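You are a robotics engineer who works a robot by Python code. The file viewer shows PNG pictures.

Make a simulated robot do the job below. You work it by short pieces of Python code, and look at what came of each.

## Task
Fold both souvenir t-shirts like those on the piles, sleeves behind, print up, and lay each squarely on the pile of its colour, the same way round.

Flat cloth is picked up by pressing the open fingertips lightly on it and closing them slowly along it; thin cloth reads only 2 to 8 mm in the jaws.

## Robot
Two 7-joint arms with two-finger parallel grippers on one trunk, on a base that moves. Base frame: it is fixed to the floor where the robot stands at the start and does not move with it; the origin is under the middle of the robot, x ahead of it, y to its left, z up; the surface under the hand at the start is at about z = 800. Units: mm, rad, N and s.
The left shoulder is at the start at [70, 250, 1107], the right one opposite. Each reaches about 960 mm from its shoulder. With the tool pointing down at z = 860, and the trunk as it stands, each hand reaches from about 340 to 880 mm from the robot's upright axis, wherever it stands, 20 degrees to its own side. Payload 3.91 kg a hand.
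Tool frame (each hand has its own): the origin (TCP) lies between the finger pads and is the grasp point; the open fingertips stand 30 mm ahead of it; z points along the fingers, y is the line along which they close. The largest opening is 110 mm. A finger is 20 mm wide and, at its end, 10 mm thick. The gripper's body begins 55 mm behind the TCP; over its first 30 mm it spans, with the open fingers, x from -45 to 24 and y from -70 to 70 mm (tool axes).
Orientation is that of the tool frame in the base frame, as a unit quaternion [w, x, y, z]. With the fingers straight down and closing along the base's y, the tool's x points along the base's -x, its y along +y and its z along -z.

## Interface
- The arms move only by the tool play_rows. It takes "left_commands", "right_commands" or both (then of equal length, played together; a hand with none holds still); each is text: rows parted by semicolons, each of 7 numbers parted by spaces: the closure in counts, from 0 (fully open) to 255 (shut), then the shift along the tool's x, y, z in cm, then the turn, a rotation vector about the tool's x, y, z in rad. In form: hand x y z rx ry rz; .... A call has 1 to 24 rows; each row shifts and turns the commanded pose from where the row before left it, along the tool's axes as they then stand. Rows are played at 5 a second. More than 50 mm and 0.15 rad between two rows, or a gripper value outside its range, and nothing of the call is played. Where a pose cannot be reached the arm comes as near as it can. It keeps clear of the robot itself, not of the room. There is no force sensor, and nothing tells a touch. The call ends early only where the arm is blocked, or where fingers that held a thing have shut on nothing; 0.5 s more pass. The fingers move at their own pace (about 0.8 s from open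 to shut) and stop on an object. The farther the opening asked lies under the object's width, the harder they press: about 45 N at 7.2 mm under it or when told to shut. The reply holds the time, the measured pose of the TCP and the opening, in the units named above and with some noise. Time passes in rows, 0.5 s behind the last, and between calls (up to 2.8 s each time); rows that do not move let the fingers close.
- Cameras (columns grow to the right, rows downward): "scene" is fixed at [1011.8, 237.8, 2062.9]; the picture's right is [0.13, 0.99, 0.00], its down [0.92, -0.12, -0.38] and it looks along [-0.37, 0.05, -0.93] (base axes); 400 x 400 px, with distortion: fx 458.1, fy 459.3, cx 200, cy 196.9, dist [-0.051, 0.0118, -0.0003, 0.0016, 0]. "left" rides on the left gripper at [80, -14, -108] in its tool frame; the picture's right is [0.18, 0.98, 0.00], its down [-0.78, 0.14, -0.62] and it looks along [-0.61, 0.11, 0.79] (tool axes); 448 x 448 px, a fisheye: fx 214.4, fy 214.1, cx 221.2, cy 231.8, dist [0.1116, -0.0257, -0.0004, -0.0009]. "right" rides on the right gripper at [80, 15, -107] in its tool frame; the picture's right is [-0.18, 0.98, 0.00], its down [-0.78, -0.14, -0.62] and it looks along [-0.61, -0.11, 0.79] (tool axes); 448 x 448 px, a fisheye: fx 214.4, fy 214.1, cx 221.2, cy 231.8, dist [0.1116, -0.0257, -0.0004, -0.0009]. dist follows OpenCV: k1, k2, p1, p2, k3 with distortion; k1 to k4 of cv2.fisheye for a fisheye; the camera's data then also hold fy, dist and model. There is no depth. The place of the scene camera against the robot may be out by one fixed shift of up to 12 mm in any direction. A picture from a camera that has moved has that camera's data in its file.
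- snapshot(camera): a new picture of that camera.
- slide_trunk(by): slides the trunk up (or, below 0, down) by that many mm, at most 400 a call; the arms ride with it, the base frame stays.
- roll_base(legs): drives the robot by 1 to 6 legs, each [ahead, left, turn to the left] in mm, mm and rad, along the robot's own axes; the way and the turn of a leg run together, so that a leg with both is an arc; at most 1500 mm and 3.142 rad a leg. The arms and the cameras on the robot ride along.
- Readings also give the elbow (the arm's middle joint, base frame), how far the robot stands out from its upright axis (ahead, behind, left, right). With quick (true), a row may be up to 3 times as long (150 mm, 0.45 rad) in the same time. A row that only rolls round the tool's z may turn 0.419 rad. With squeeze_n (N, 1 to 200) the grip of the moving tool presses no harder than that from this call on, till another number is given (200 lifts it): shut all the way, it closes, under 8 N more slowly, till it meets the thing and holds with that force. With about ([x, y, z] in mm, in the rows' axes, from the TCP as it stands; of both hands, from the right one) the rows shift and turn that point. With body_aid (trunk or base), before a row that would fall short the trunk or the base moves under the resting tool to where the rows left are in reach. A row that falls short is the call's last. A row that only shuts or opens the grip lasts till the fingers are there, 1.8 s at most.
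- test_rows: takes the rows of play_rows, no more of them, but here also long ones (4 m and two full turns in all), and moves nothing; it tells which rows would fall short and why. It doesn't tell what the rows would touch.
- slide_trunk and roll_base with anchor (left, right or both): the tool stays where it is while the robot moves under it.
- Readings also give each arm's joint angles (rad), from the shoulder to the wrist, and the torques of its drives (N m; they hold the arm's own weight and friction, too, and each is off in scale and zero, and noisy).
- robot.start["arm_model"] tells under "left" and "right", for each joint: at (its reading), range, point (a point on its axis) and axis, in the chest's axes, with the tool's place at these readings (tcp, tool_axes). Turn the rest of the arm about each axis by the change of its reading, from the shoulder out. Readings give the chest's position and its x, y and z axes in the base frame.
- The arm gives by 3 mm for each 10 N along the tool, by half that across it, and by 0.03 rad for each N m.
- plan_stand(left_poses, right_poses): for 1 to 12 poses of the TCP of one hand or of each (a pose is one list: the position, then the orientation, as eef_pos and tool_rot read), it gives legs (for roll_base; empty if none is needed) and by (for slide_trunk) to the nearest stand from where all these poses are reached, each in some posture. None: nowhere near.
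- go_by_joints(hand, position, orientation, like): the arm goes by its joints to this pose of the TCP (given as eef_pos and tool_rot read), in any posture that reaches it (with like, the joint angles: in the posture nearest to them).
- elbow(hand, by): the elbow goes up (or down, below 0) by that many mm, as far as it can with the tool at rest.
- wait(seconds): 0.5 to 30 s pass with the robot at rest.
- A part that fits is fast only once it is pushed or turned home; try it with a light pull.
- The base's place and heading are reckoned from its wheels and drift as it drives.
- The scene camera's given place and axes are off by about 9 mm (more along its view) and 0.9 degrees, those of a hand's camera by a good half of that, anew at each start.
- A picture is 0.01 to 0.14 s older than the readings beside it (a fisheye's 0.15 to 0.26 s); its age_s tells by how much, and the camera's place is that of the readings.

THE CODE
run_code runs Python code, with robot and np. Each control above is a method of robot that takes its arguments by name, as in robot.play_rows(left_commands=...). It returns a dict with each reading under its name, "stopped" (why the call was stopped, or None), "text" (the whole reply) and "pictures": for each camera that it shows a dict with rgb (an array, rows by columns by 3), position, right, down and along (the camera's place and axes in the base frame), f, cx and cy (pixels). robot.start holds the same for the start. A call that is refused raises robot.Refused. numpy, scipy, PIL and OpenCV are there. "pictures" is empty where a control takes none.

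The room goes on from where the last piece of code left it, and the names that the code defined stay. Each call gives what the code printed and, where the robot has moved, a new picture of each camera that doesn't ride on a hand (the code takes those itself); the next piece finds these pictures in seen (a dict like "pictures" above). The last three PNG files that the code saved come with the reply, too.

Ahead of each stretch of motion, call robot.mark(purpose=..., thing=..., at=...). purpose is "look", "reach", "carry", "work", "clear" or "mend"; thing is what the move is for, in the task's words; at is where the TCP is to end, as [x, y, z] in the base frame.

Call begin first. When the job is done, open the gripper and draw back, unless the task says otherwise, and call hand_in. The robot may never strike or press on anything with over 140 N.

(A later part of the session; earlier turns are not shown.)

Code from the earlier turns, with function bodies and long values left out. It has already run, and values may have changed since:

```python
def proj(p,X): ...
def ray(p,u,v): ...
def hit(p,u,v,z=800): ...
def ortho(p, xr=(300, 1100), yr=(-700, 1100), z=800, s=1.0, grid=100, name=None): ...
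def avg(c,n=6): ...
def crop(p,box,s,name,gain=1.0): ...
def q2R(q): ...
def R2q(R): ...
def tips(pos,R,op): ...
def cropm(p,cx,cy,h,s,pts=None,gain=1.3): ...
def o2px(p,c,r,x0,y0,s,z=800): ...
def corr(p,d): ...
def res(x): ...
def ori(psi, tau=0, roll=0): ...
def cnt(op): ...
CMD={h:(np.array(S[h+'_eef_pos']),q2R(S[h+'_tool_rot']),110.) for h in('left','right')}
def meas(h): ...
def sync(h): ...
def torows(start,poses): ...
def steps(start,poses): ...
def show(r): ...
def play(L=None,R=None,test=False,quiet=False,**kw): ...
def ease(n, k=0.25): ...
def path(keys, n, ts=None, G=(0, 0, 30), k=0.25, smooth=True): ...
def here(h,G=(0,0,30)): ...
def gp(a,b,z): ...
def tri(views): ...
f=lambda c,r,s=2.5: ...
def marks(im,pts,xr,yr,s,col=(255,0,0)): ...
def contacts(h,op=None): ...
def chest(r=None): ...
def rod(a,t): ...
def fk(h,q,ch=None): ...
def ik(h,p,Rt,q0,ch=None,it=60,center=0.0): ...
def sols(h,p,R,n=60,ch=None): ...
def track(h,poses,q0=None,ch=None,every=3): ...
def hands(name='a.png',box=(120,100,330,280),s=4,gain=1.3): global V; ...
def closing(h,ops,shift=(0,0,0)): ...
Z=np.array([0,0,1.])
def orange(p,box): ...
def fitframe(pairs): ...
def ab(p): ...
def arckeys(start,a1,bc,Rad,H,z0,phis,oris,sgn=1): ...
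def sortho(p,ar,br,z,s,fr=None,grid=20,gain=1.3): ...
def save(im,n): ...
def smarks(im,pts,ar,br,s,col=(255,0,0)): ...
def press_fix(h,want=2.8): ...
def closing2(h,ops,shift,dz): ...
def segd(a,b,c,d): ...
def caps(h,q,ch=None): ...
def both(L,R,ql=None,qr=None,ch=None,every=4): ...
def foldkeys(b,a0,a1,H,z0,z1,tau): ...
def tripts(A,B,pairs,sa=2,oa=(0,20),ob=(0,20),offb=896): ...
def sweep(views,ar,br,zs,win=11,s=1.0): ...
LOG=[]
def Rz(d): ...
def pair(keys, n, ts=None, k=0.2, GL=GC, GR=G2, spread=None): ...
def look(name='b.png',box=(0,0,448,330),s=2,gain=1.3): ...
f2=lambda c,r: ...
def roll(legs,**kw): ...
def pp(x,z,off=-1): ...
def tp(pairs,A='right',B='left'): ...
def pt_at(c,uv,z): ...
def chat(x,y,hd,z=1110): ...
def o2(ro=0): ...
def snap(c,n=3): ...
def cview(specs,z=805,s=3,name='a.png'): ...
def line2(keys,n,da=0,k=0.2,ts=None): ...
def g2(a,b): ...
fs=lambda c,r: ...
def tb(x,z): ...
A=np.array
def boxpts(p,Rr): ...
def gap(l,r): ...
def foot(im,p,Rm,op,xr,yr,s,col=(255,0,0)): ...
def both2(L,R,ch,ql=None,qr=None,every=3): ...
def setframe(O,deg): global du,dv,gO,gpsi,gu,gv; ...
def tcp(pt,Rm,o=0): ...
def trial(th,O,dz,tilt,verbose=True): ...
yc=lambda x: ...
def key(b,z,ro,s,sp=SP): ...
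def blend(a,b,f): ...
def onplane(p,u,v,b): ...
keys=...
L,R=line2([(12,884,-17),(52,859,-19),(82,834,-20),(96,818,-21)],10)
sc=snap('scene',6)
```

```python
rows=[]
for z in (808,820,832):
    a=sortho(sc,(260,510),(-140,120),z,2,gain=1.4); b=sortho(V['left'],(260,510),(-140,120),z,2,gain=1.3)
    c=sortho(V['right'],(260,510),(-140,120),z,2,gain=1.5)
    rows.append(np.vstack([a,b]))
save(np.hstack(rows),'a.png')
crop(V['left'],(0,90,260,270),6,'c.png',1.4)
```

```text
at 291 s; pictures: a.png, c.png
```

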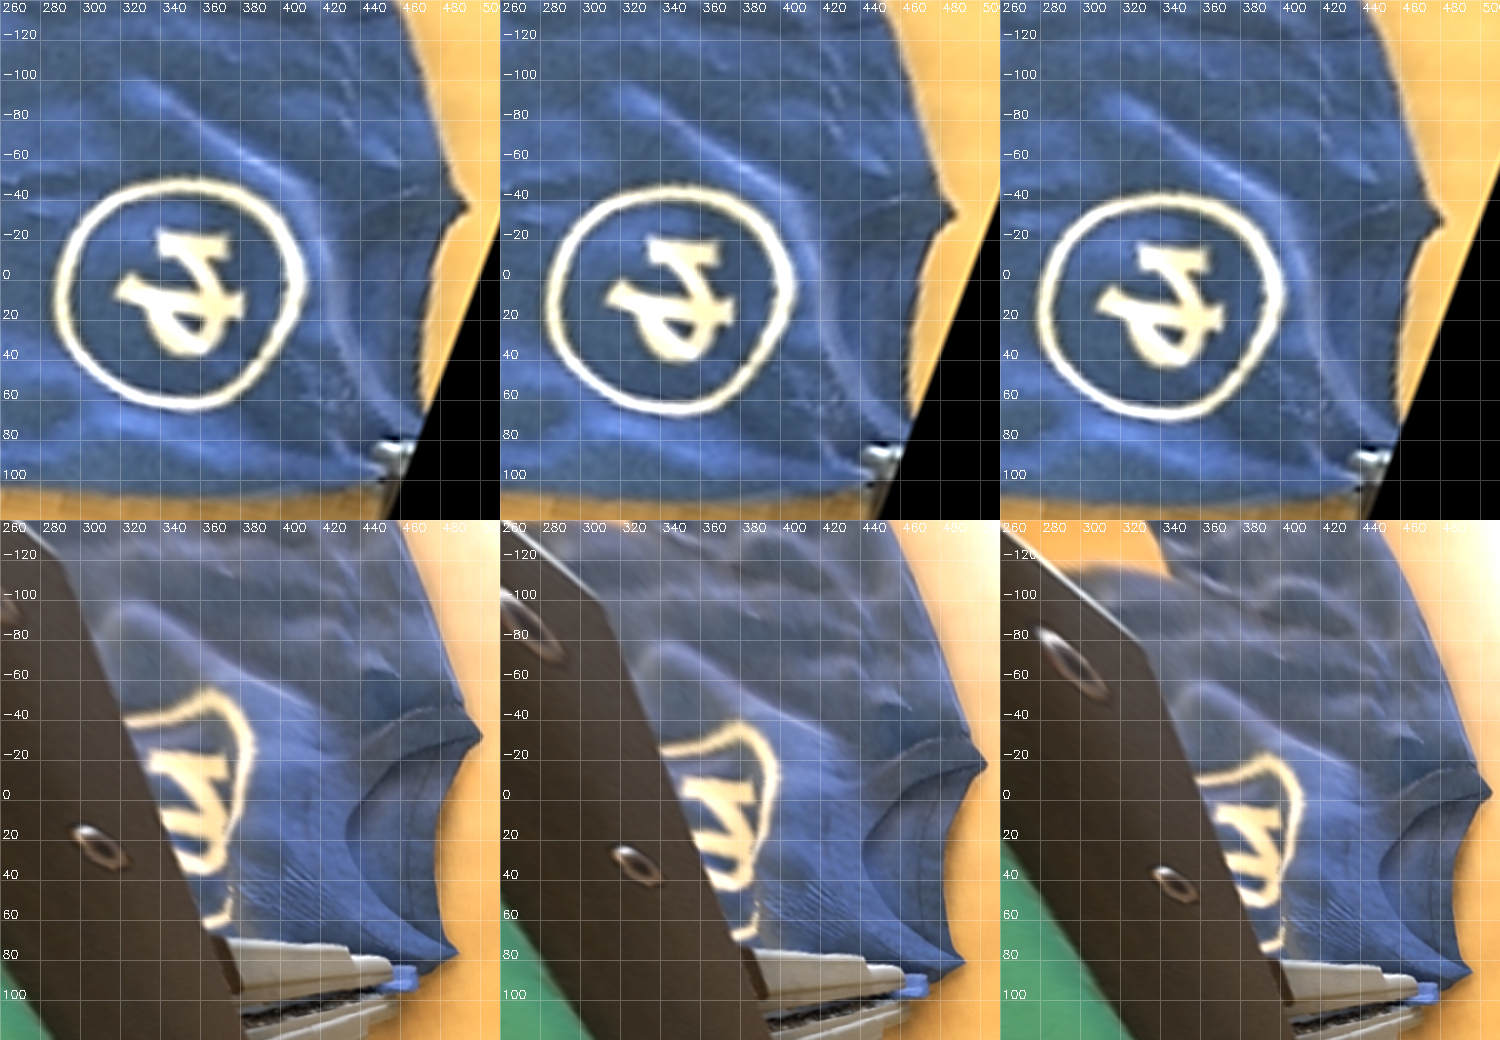

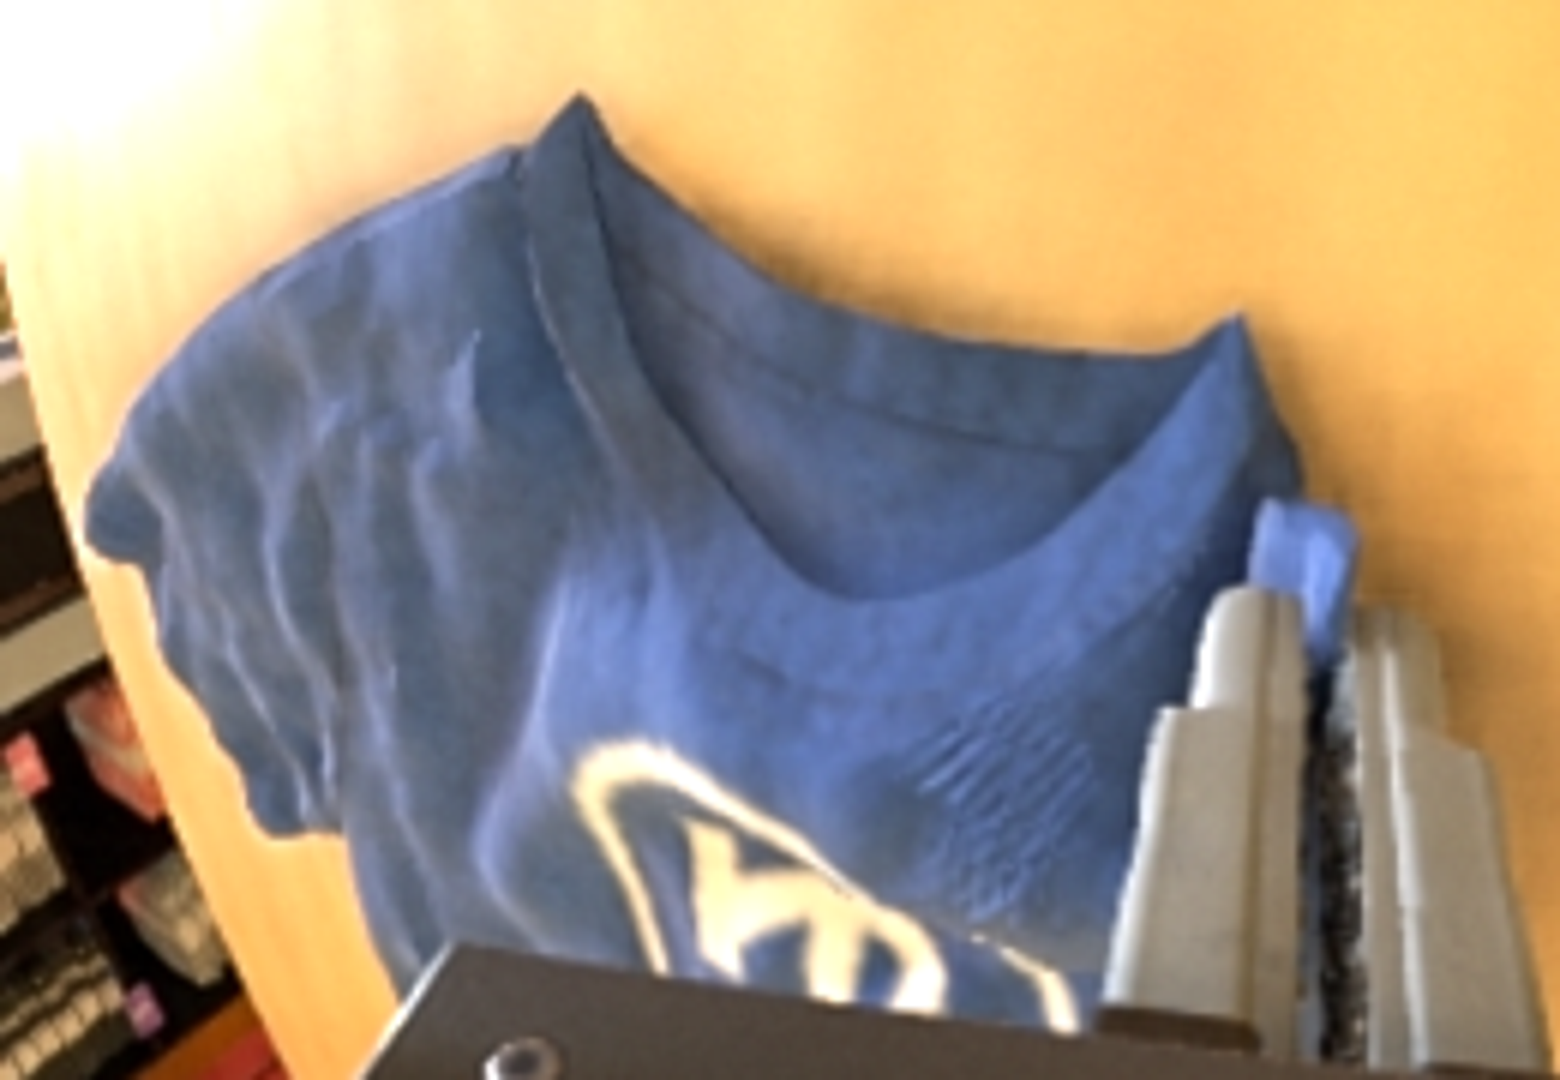

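```python
l0=here('left'); r0=here('right')
L=[tcp(l0[0],l0[1],o) for o in(12,24,24)]; R=[tcp(r0[0],r0[1],o) for o in(12,24,24)]
def away(k0,aa,bb):
    a0=ab(k0[0])
    return path([(k0[0],k0[1],24),(gp(a0[0],a0[1]+8,852),o2(-19),26),(gp((a0[0]+aa)/2,20,890),o2(-8),34),(gp(aa,bb,872),o2(0),38)],12,ts=[0,0.25,0.62,1])
L2=away(l0,458,-82); R2=away(r0,14,-84)
robot.mark(purpose="clear",thing="blue t-shirt (right fold)",at=list(map(float,L2[2][0])))
r=play(L+L2[:3],R+R2[:3],quiet=True) if False else None
r=play(L,R,quiet=True)
robot.mark(purpose="reach",thing="blue t-shirt (shoulder and hem on the left fold line)",at=list(map(float,gp(458,-82,833))))
r=play(L2,R2)
look(box=(0,0,448,330))
sc=snap('scene',6)
save(sortho(sc,(-40,520),(-300,160),805,2,gain=1.5),'c.png')
a=sortho(V['right'],(-40,160),(-200,130),803,3,gain=1.4)
b=sortho(V['left'],(340,540),(-200,130),804,3,gain=1.3)
save(np.hstack([a,b]),'a.png')
```

```text
t 295.9 stopped None
left [548.7 826.  902.4] err [-0.185 -0.741  0.4  ] rot [-0.003 -0.003  0.002] open 36.9 
   q [1.614, 0.764, -2.073, 1.873, 1.447, -1.105, -0.438] tq [16.44, -1.14, 7.81, 0.49, -0.02, 0.0, 0.04] elb [364.1, 1103.8, 1260.9]
right [577.6 384.7 903. ] err [-0.262  1.017  1.   ] rot [ 0.001  0.001 -0.002] open 38.4 
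   q [1.312, 0.824, -1.677, 1.878, -1.833, 1.344, -0.475] tq [16.32, 3.0, 8.34, 3.59, -0.54, 0.18, 0.26] elb [414.2, 61.1, 1182.1]
at 296 s; pictures: scene, b.png, c.png, a.png
```

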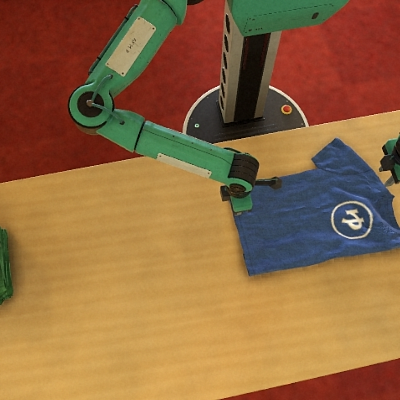

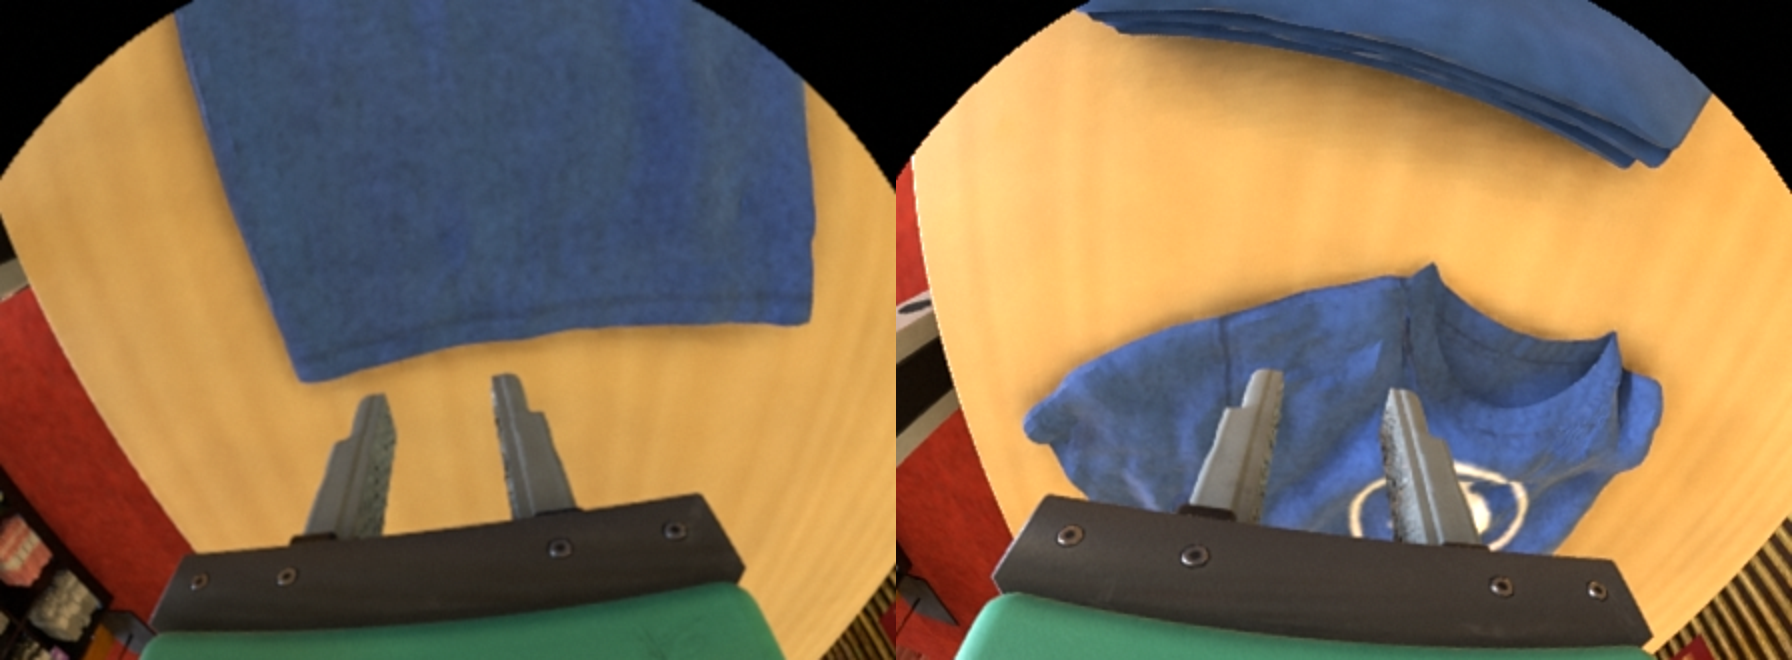

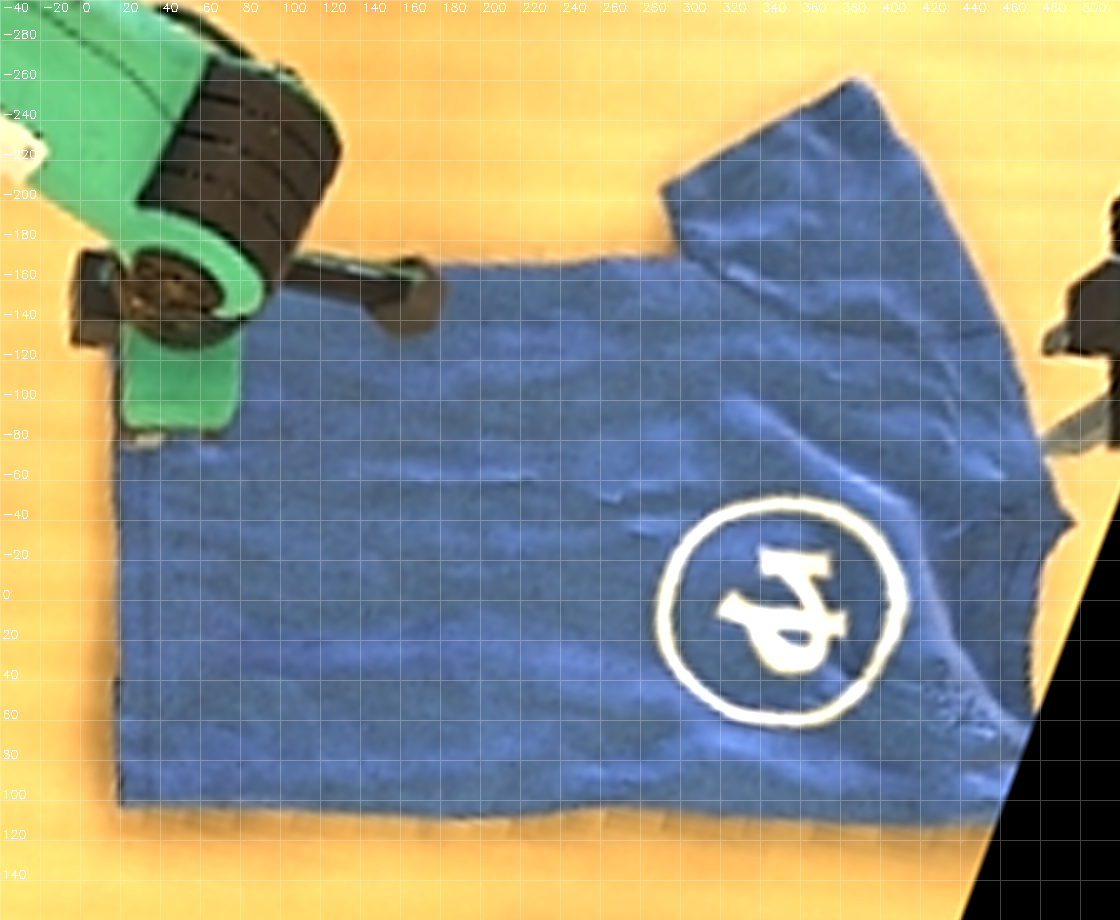

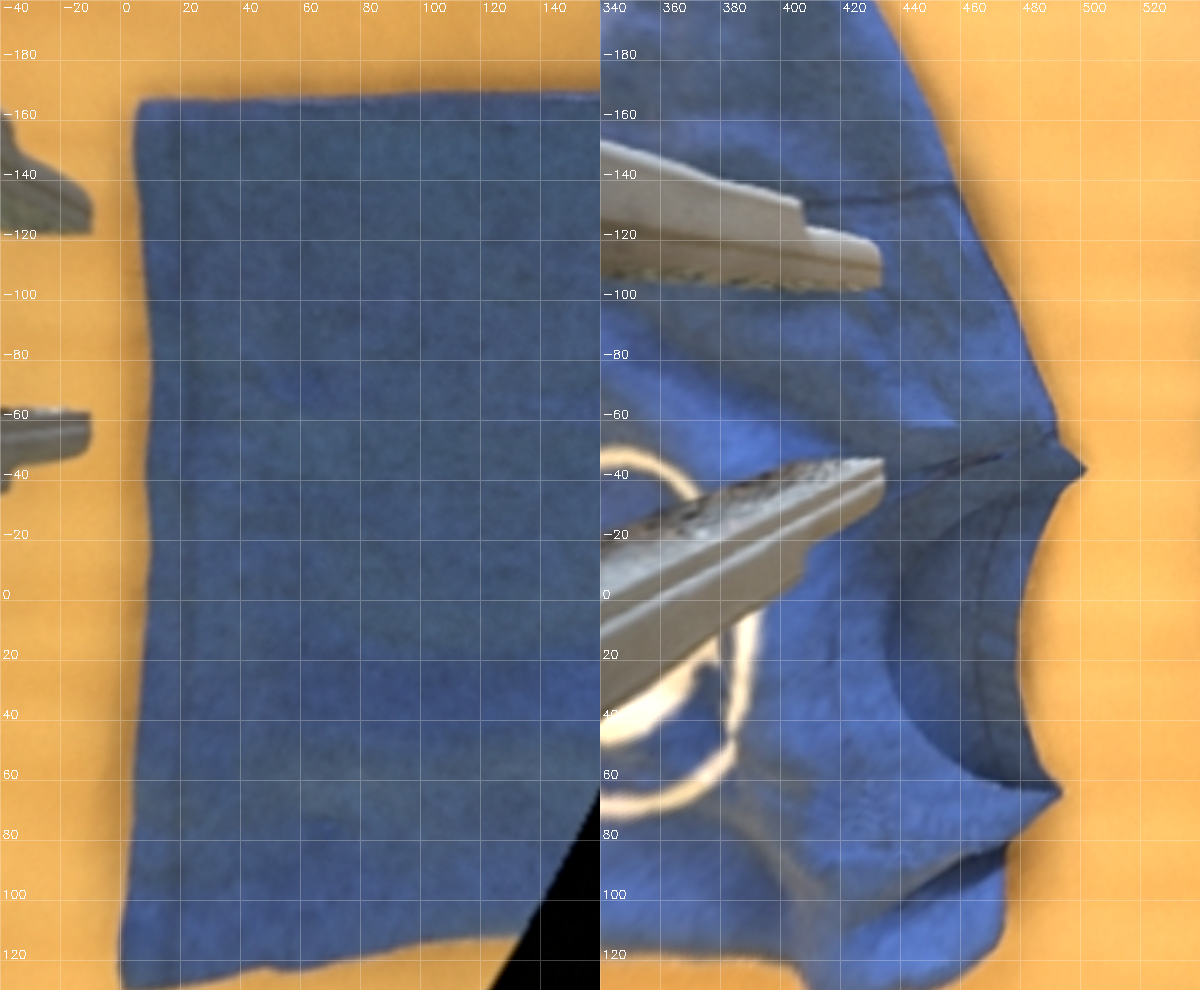

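```python
pl=gp(462,-86,800.); pr=gp(23,-85,802.7)
L=path([here('left'),(pl+Z*20,o2(),38),(pl,o2(),38)],6,ts=[0,0.6,1])
R=path([here('right'),(pr+Z*20,o2(),38),(pr,o2(),38)],6,ts=[0,0.6,1])
r=play(L,R)
dz=[press_fix(h,3.2) for h in('left','right')]; print(dz)
if max(abs(A(dz)))<2.5:
    ops=[32,26,20,14,7,0,0]
    r=play(closing2('left',ops,(0,0,0),dz[0]),closing2('right',ops,(0,0,0),dz[1]))
look(box=(0,0,448,330))
```

```text
t 297.4 stopped None
left [543.5 829.2 832.9] err [-1.116 -1.252  2.9  ] rot [-0.001 -0.004  0.002] open 36.9 
   q [1.497, 0.724, -2.114, 1.791, 1.354, -1.005, -0.426] tq [14.58, 0.03, 5.73, 1.24, 0.24, -0.05, 0.08] elb [372.8, 1093.1, 1225.2]
right [575.5 393.3 836.1] err [-0.737  0.709  3.4  ] rot [ 0.001 -0.001 -0.002] open 38.4 
   q [1.211, 0.766, -1.712, 1.787, -1.925, 1.251, -0.469] tq [13.28, 1.97, 5.71, 3.69, -0.3, 0.02, 0.29] elb [418.1, 78.9, 1149.1]
[np.float64(-0.3000000000000229), np.float64(0.1999999999998634)]
t 300.4 stopped None
left [544.4 829.1 832.8] err [-0.216 -1.352  3.1  ] rot [-0.006 -0.003  0.004] open 3.4 
   q [1.496, 0.724, -2.11, 1.785, 1.361, -1.005, -0.431] tq [14.58, 1.72, 5.03, -0.06, -0.18, -0.15, 0.05] elb [372.9, 1092.8, 1224.1]
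right [575.7 393.4 836.1] err [-0.537  0.809  3.2  ] rot [ 0.006 -0.003 -0.   ] open 2.7 
   q [1.211, 0.766, -1.712, 1.787, -1.927, 1.248, -0.473] tq [12.79, 4.51, 5.53, 2.92, -0.63, 0.32, 0.23] elb [417.9, 77.9, 1149.0]
at 300 s; pictures: scene, b.png
```

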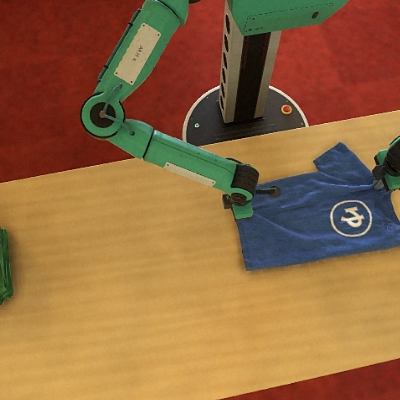

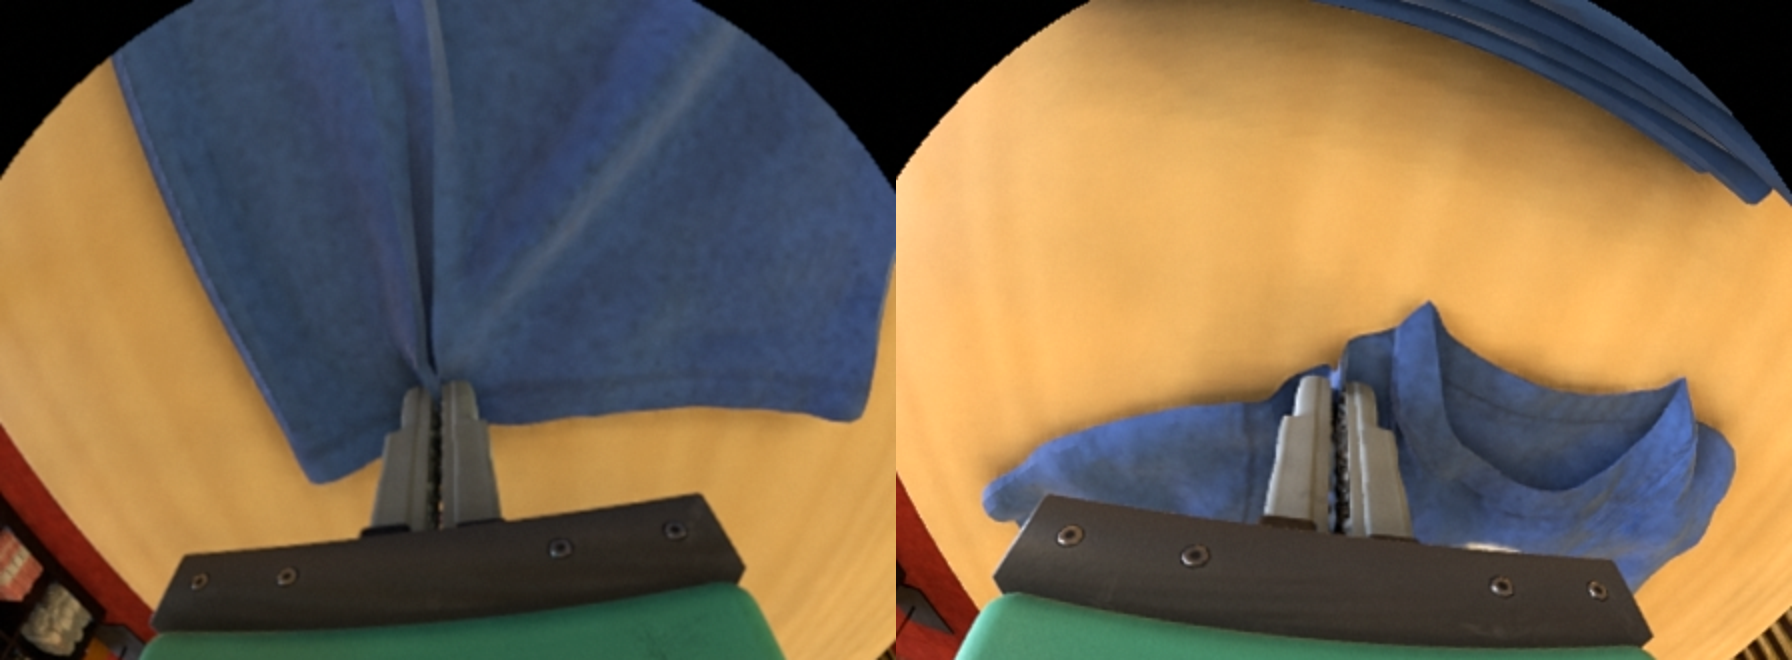

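```python
sc=snap('scene',5); save(sortho(sc,(-40,520),(-300,160),808,1.5,gain=1.5),'c.png')
L,R=line2([(-78,845,0),(-42,912,0),(18,958,2),(74,977,5)],13,da=1.0)
robot.mark(purpose="work",thing="blue t-shirt (fold the left side and sleeve behind)",at=list(map(float,gp(462,-100,846))))
r=play(L,R)
look(box=(0,0,448,400))
crop(snap('scene',5),(200,110,400,300),6,'a.png',1.5)
```

```text
t 303.5 stopped None
left [ 700.5  842.5 1006.3] err [-0.549  0.107  1.014] rot [-0.002 -0.002  0.004] open 3.4 
   q [1.712, 0.628, -1.951, 1.468, 1.648, -1.223, -0.749] tq [20.51, -0.37, 8.18, -1.68, -0.26, 0.06, 0.09] elb [398.0, 1063.0, 1298.9]
right [ 731.8  402.5 1010.1] err [-1.01  -0.037  1.614] rot [ 0.003 -0.003  0.001] open 2.3 
   q [1.477, 0.639, -1.571, 1.47, -1.709, 1.442, -0.731] tq [21.92, 1.81, 9.05, 1.04, -0.72, 0.23, 0.28] elb [464.8, 122.0, 1227.9]
at 305 s; pictures: scene, c.png, b.png, a.png
```

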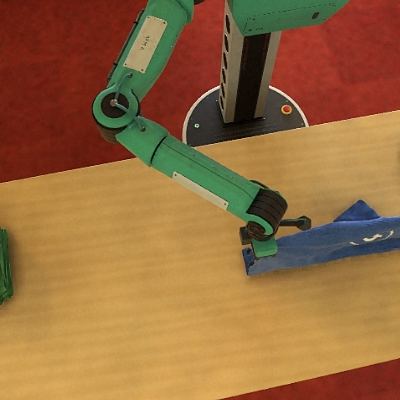

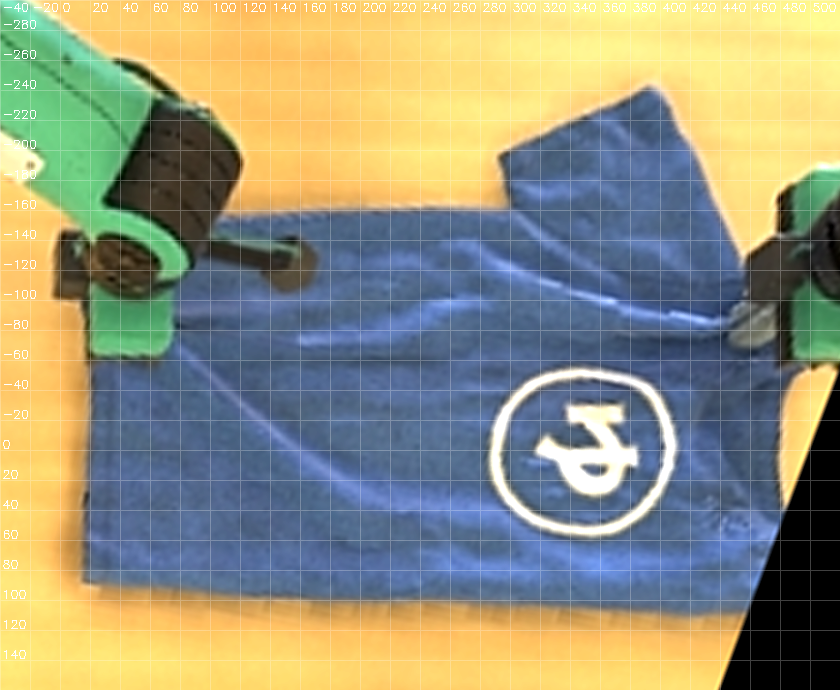

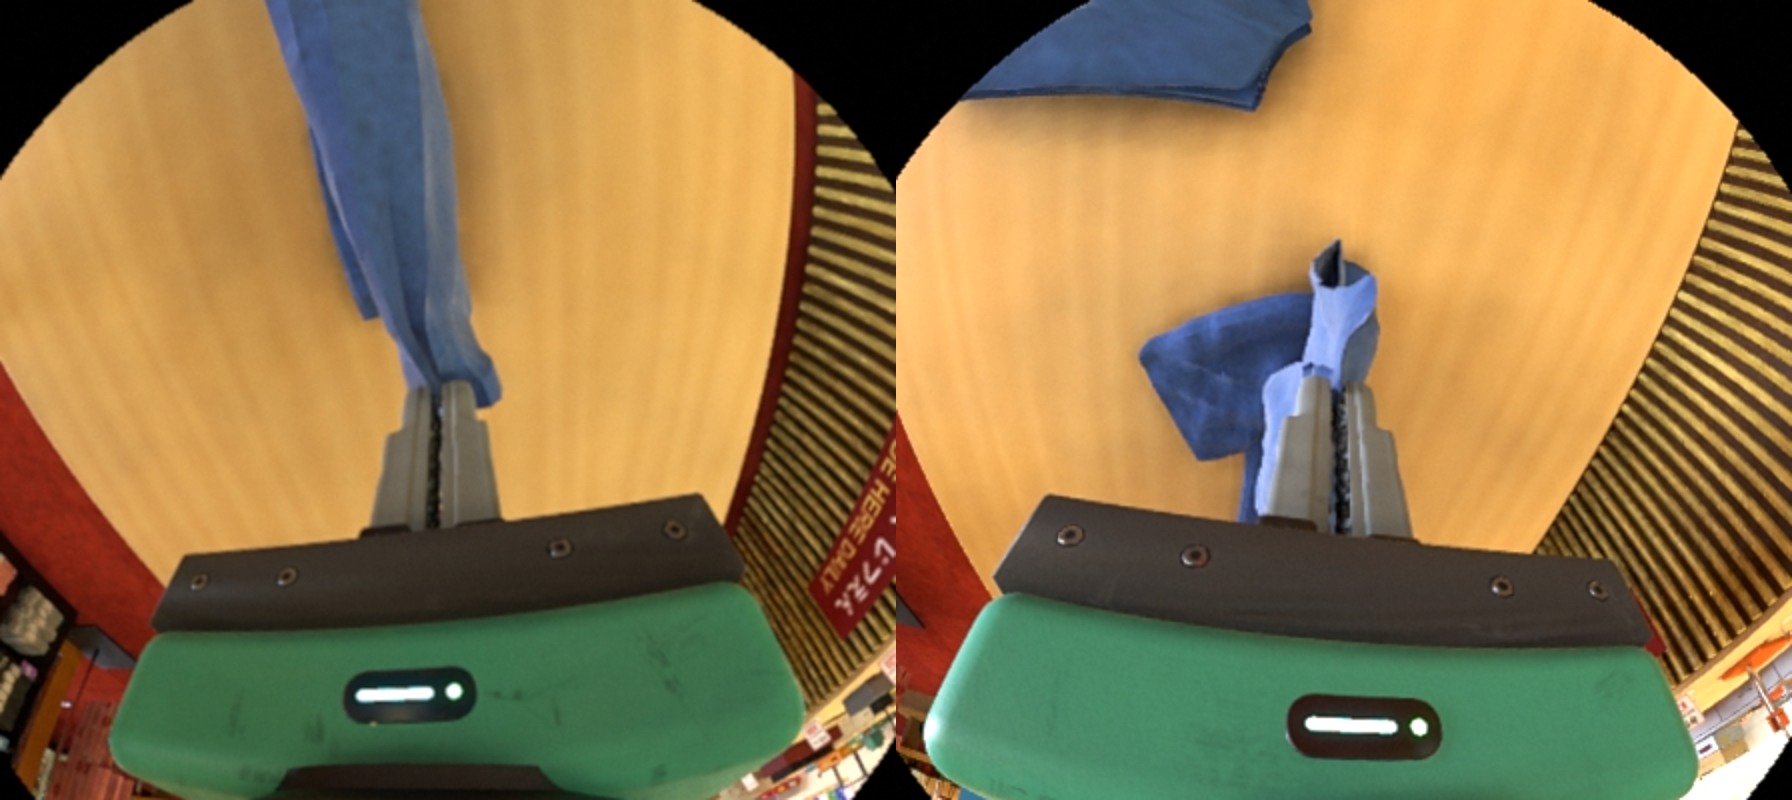

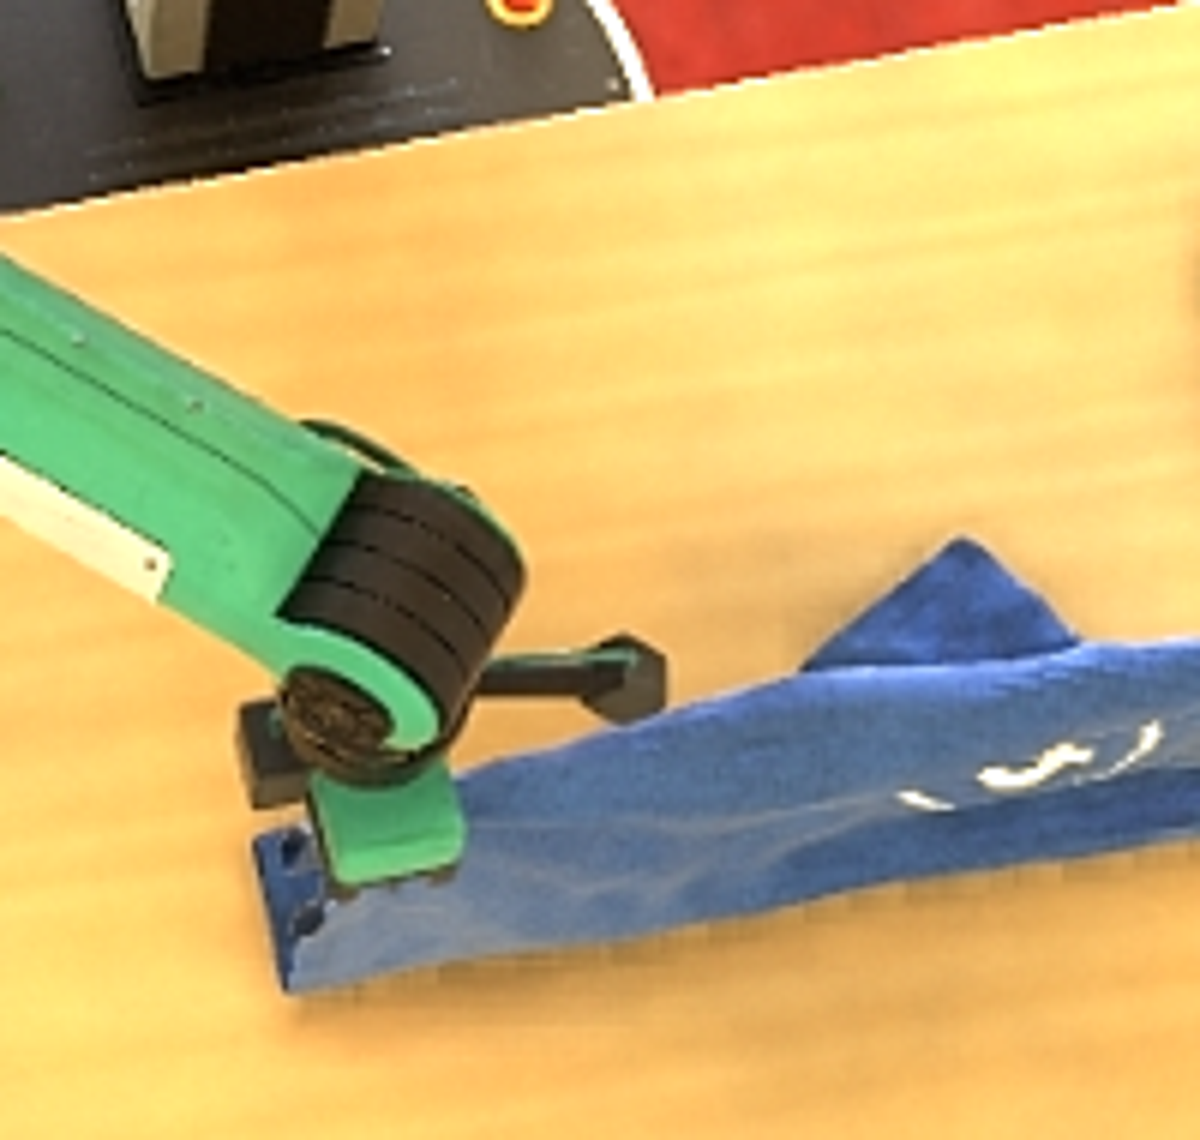

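```python
save(sortho(V['left'],(220,540),(-140,160),804,3,gain=1.4),'c.png')
L,R=line2([(46,957,7),(-3,895,13),(-46,862,19),(-74,836,23),(-85,819,25)],16)
r=play(L,R)
look(box=(0,0,448,400))
sc=snap('scene',5); save(sortho(sc,(-40,520),(-200,160),808,2,gain=1.5),'a.png')
```

```text
t 308.4 stopped None
left [531.3 829.5 845.4] err [-1.097 -1.1    0.811] rot [-0.002 -0.     0.005] open 3.4 
   q [1.461, 0.82, -2.155, 2.044, 0.637, -0.998, 0.075] tq [14.89, 0.82, 6.56, 2.0, -0.39, -0.08, 0.03] elb [344.1, 1120.0, 1216.0]
right [563.9 392.  848.1] err [-0.257  1.256  0.311] rot [ 0.001 -0.001 -0.003] open 2.3 
   q [1.15, 0.864, -1.758, 2.042, -2.525, 1.171, -0.12] tq [13.14, 6.12, 7.16, 5.52, -0.8, 0.06, 0.25] elb [388.1, 48.1, 1142.9]
at 314 s; pictures: scene, c.png, b.png, a.png
```

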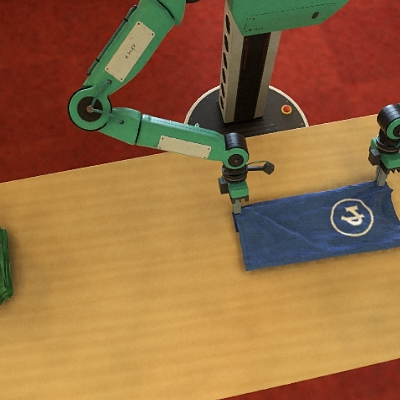

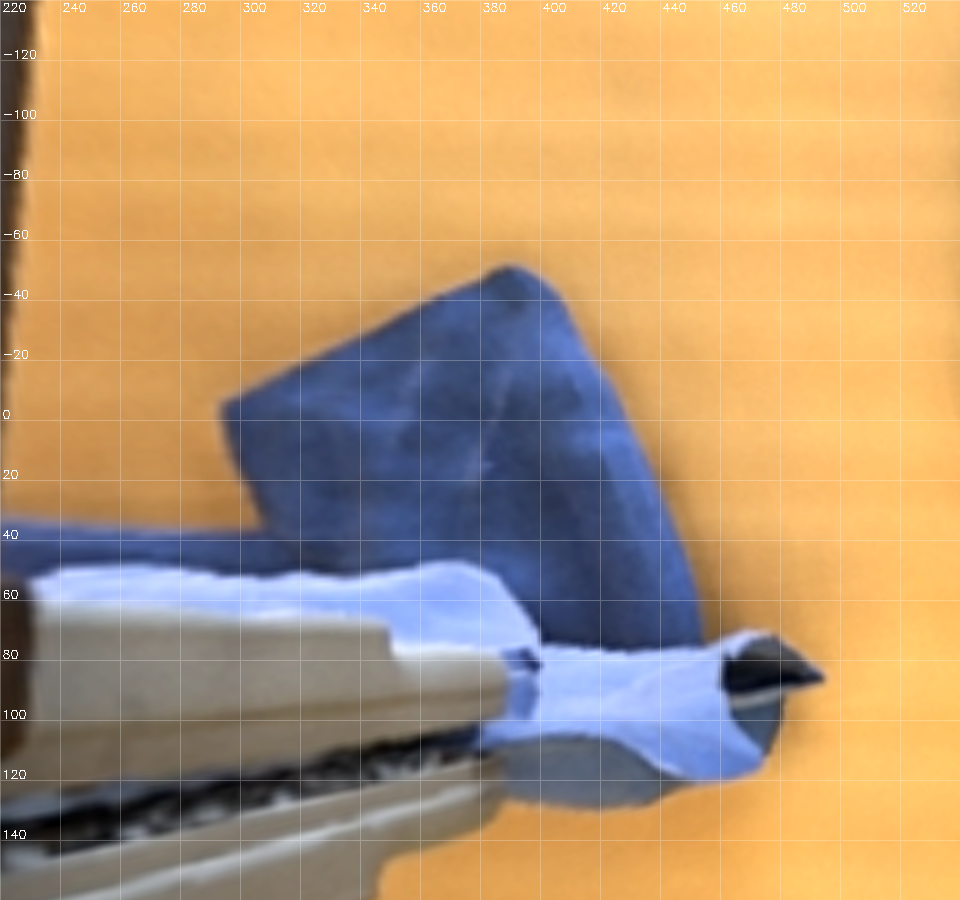

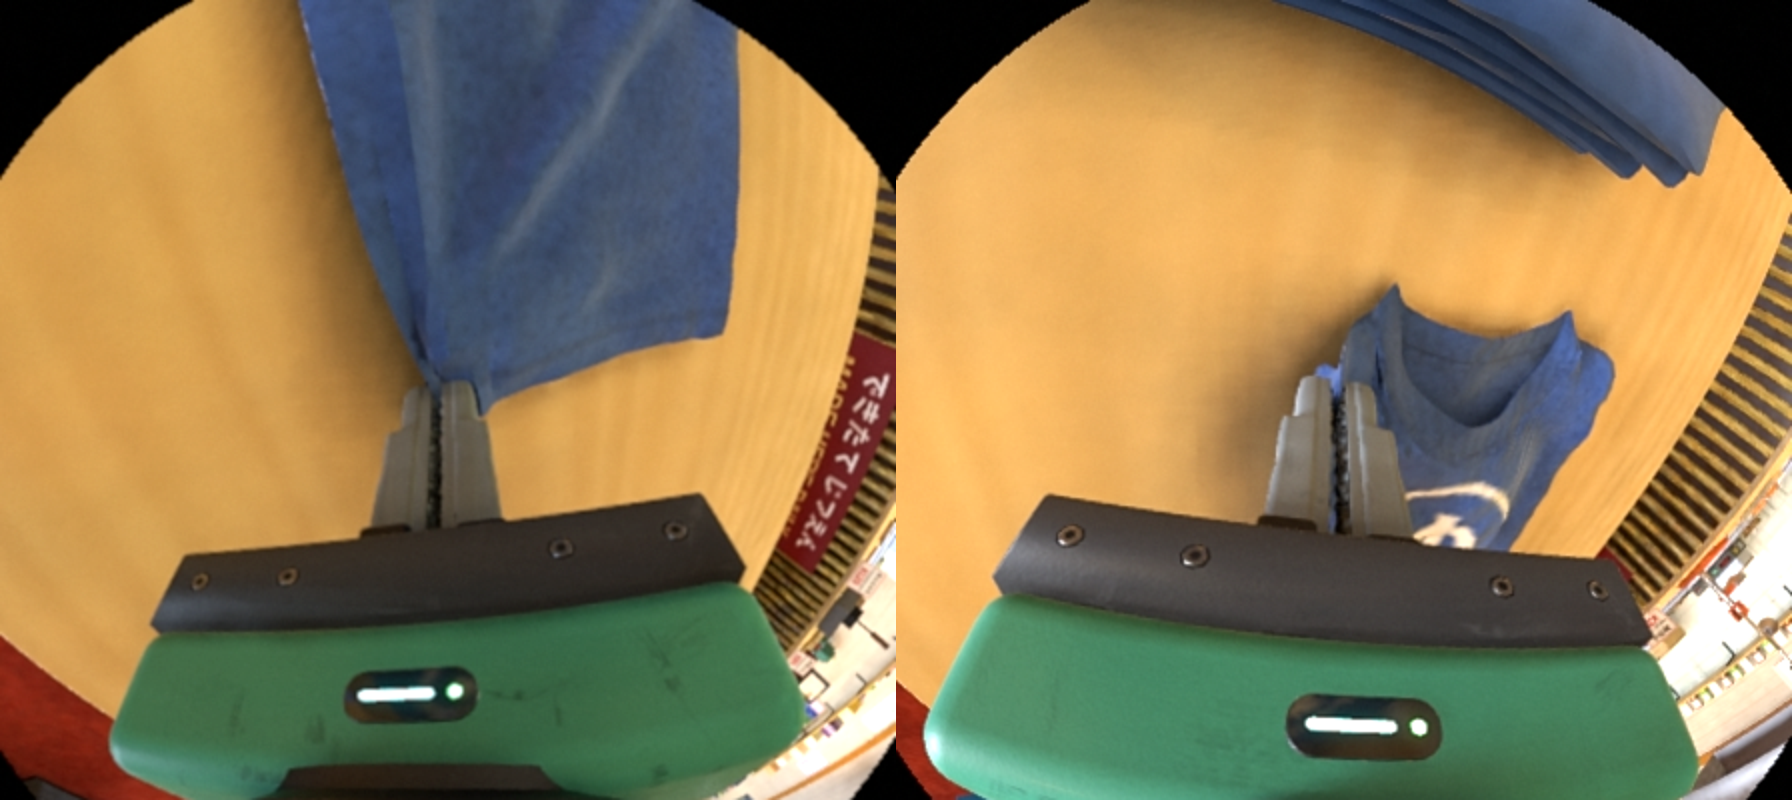

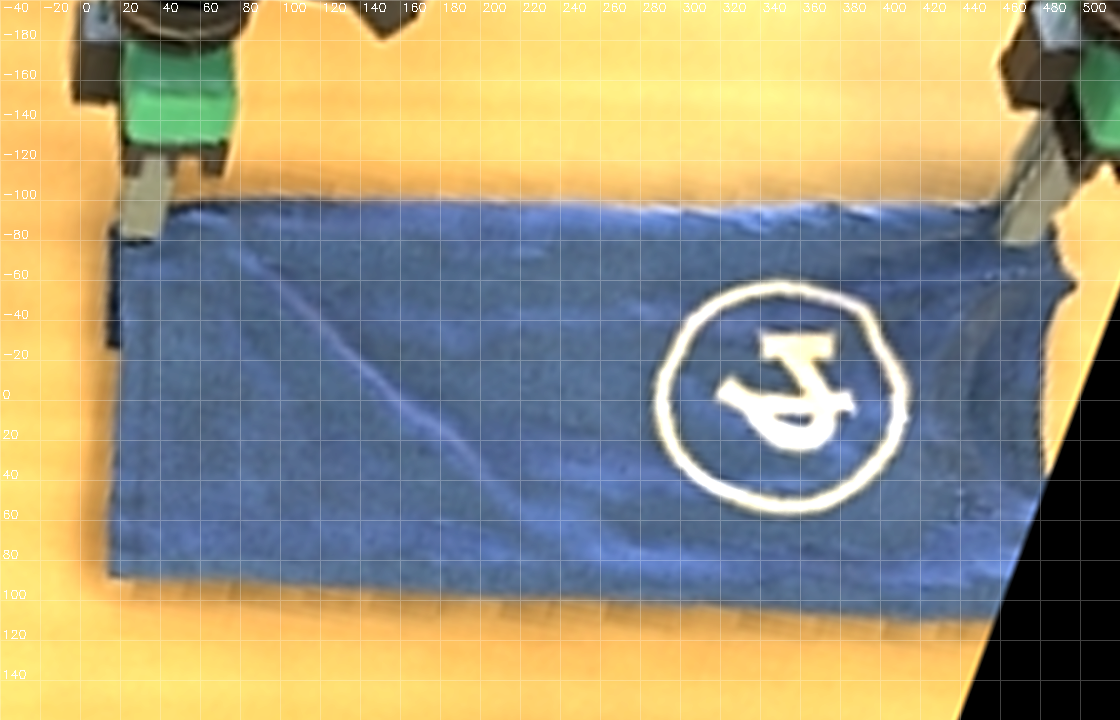

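```python
print(len(LOG))
for i,v in enumerate(LOG[-14:]): print(len(LOG)-14+i,v['left']['position'].round(),v['right']['position'].round())
```

```text
35
21 [ 777.  690. 1051.] [ 784.  471. 1059.]
22 [ 426.  524. 1462.] [ 564.  354. 1469.]
23 [ 716.  769. 1185.] [ 855.  599. 1194.]
24 [522. 907. 976.] [727. 827. 985.]
25 [ 728.  880. 1014.] [ 632.  508. 1020.]
26 [724. 895. 937.] [632. 500. 946.]
27 [725. 895. 937.] [633. 500. 946.]
28 [ 324.  882. 1321.] [ 381.  454. 1319.]
29 [ 632.  904. 1038.] [ 690.  475. 1036.]
30 [758. 913. 948.] [814. 485. 944.]
31 [ 531.  902. 1006.] [ 587.  466. 1012.]
32 [527. 905. 937.] [585. 474. 946.]
33 [ 674.  918. 1109.] [ 732.  483. 1120.]
34 [471. 902. 935.] [526. 469. 954.]
at 314 s; pictures: none, as the robot has not moved
```

```python
ims=[]
for i,c in ((22,'left'),(22,'right'),(23,'right'),(28,'left')):
    ims.append(np.clip(ortho(LOG[i][c],(390,730),(900,1200),858,s=2.2,grid=20)*1.4,0,255).astype(np.uint8))
save(np.vstack([np.hstack(ims[:2]),np.hstack(ims[2:])]),'a.png')
crop(LOG[24]['right'],(0,60,140,310),6,'c.png',1.7)
crop(LOG[32]['left'],(190,0,448,120),6,'b.png',1.7)
```

```text
at 314 s; pictures: a.png, c.png, b.png
```

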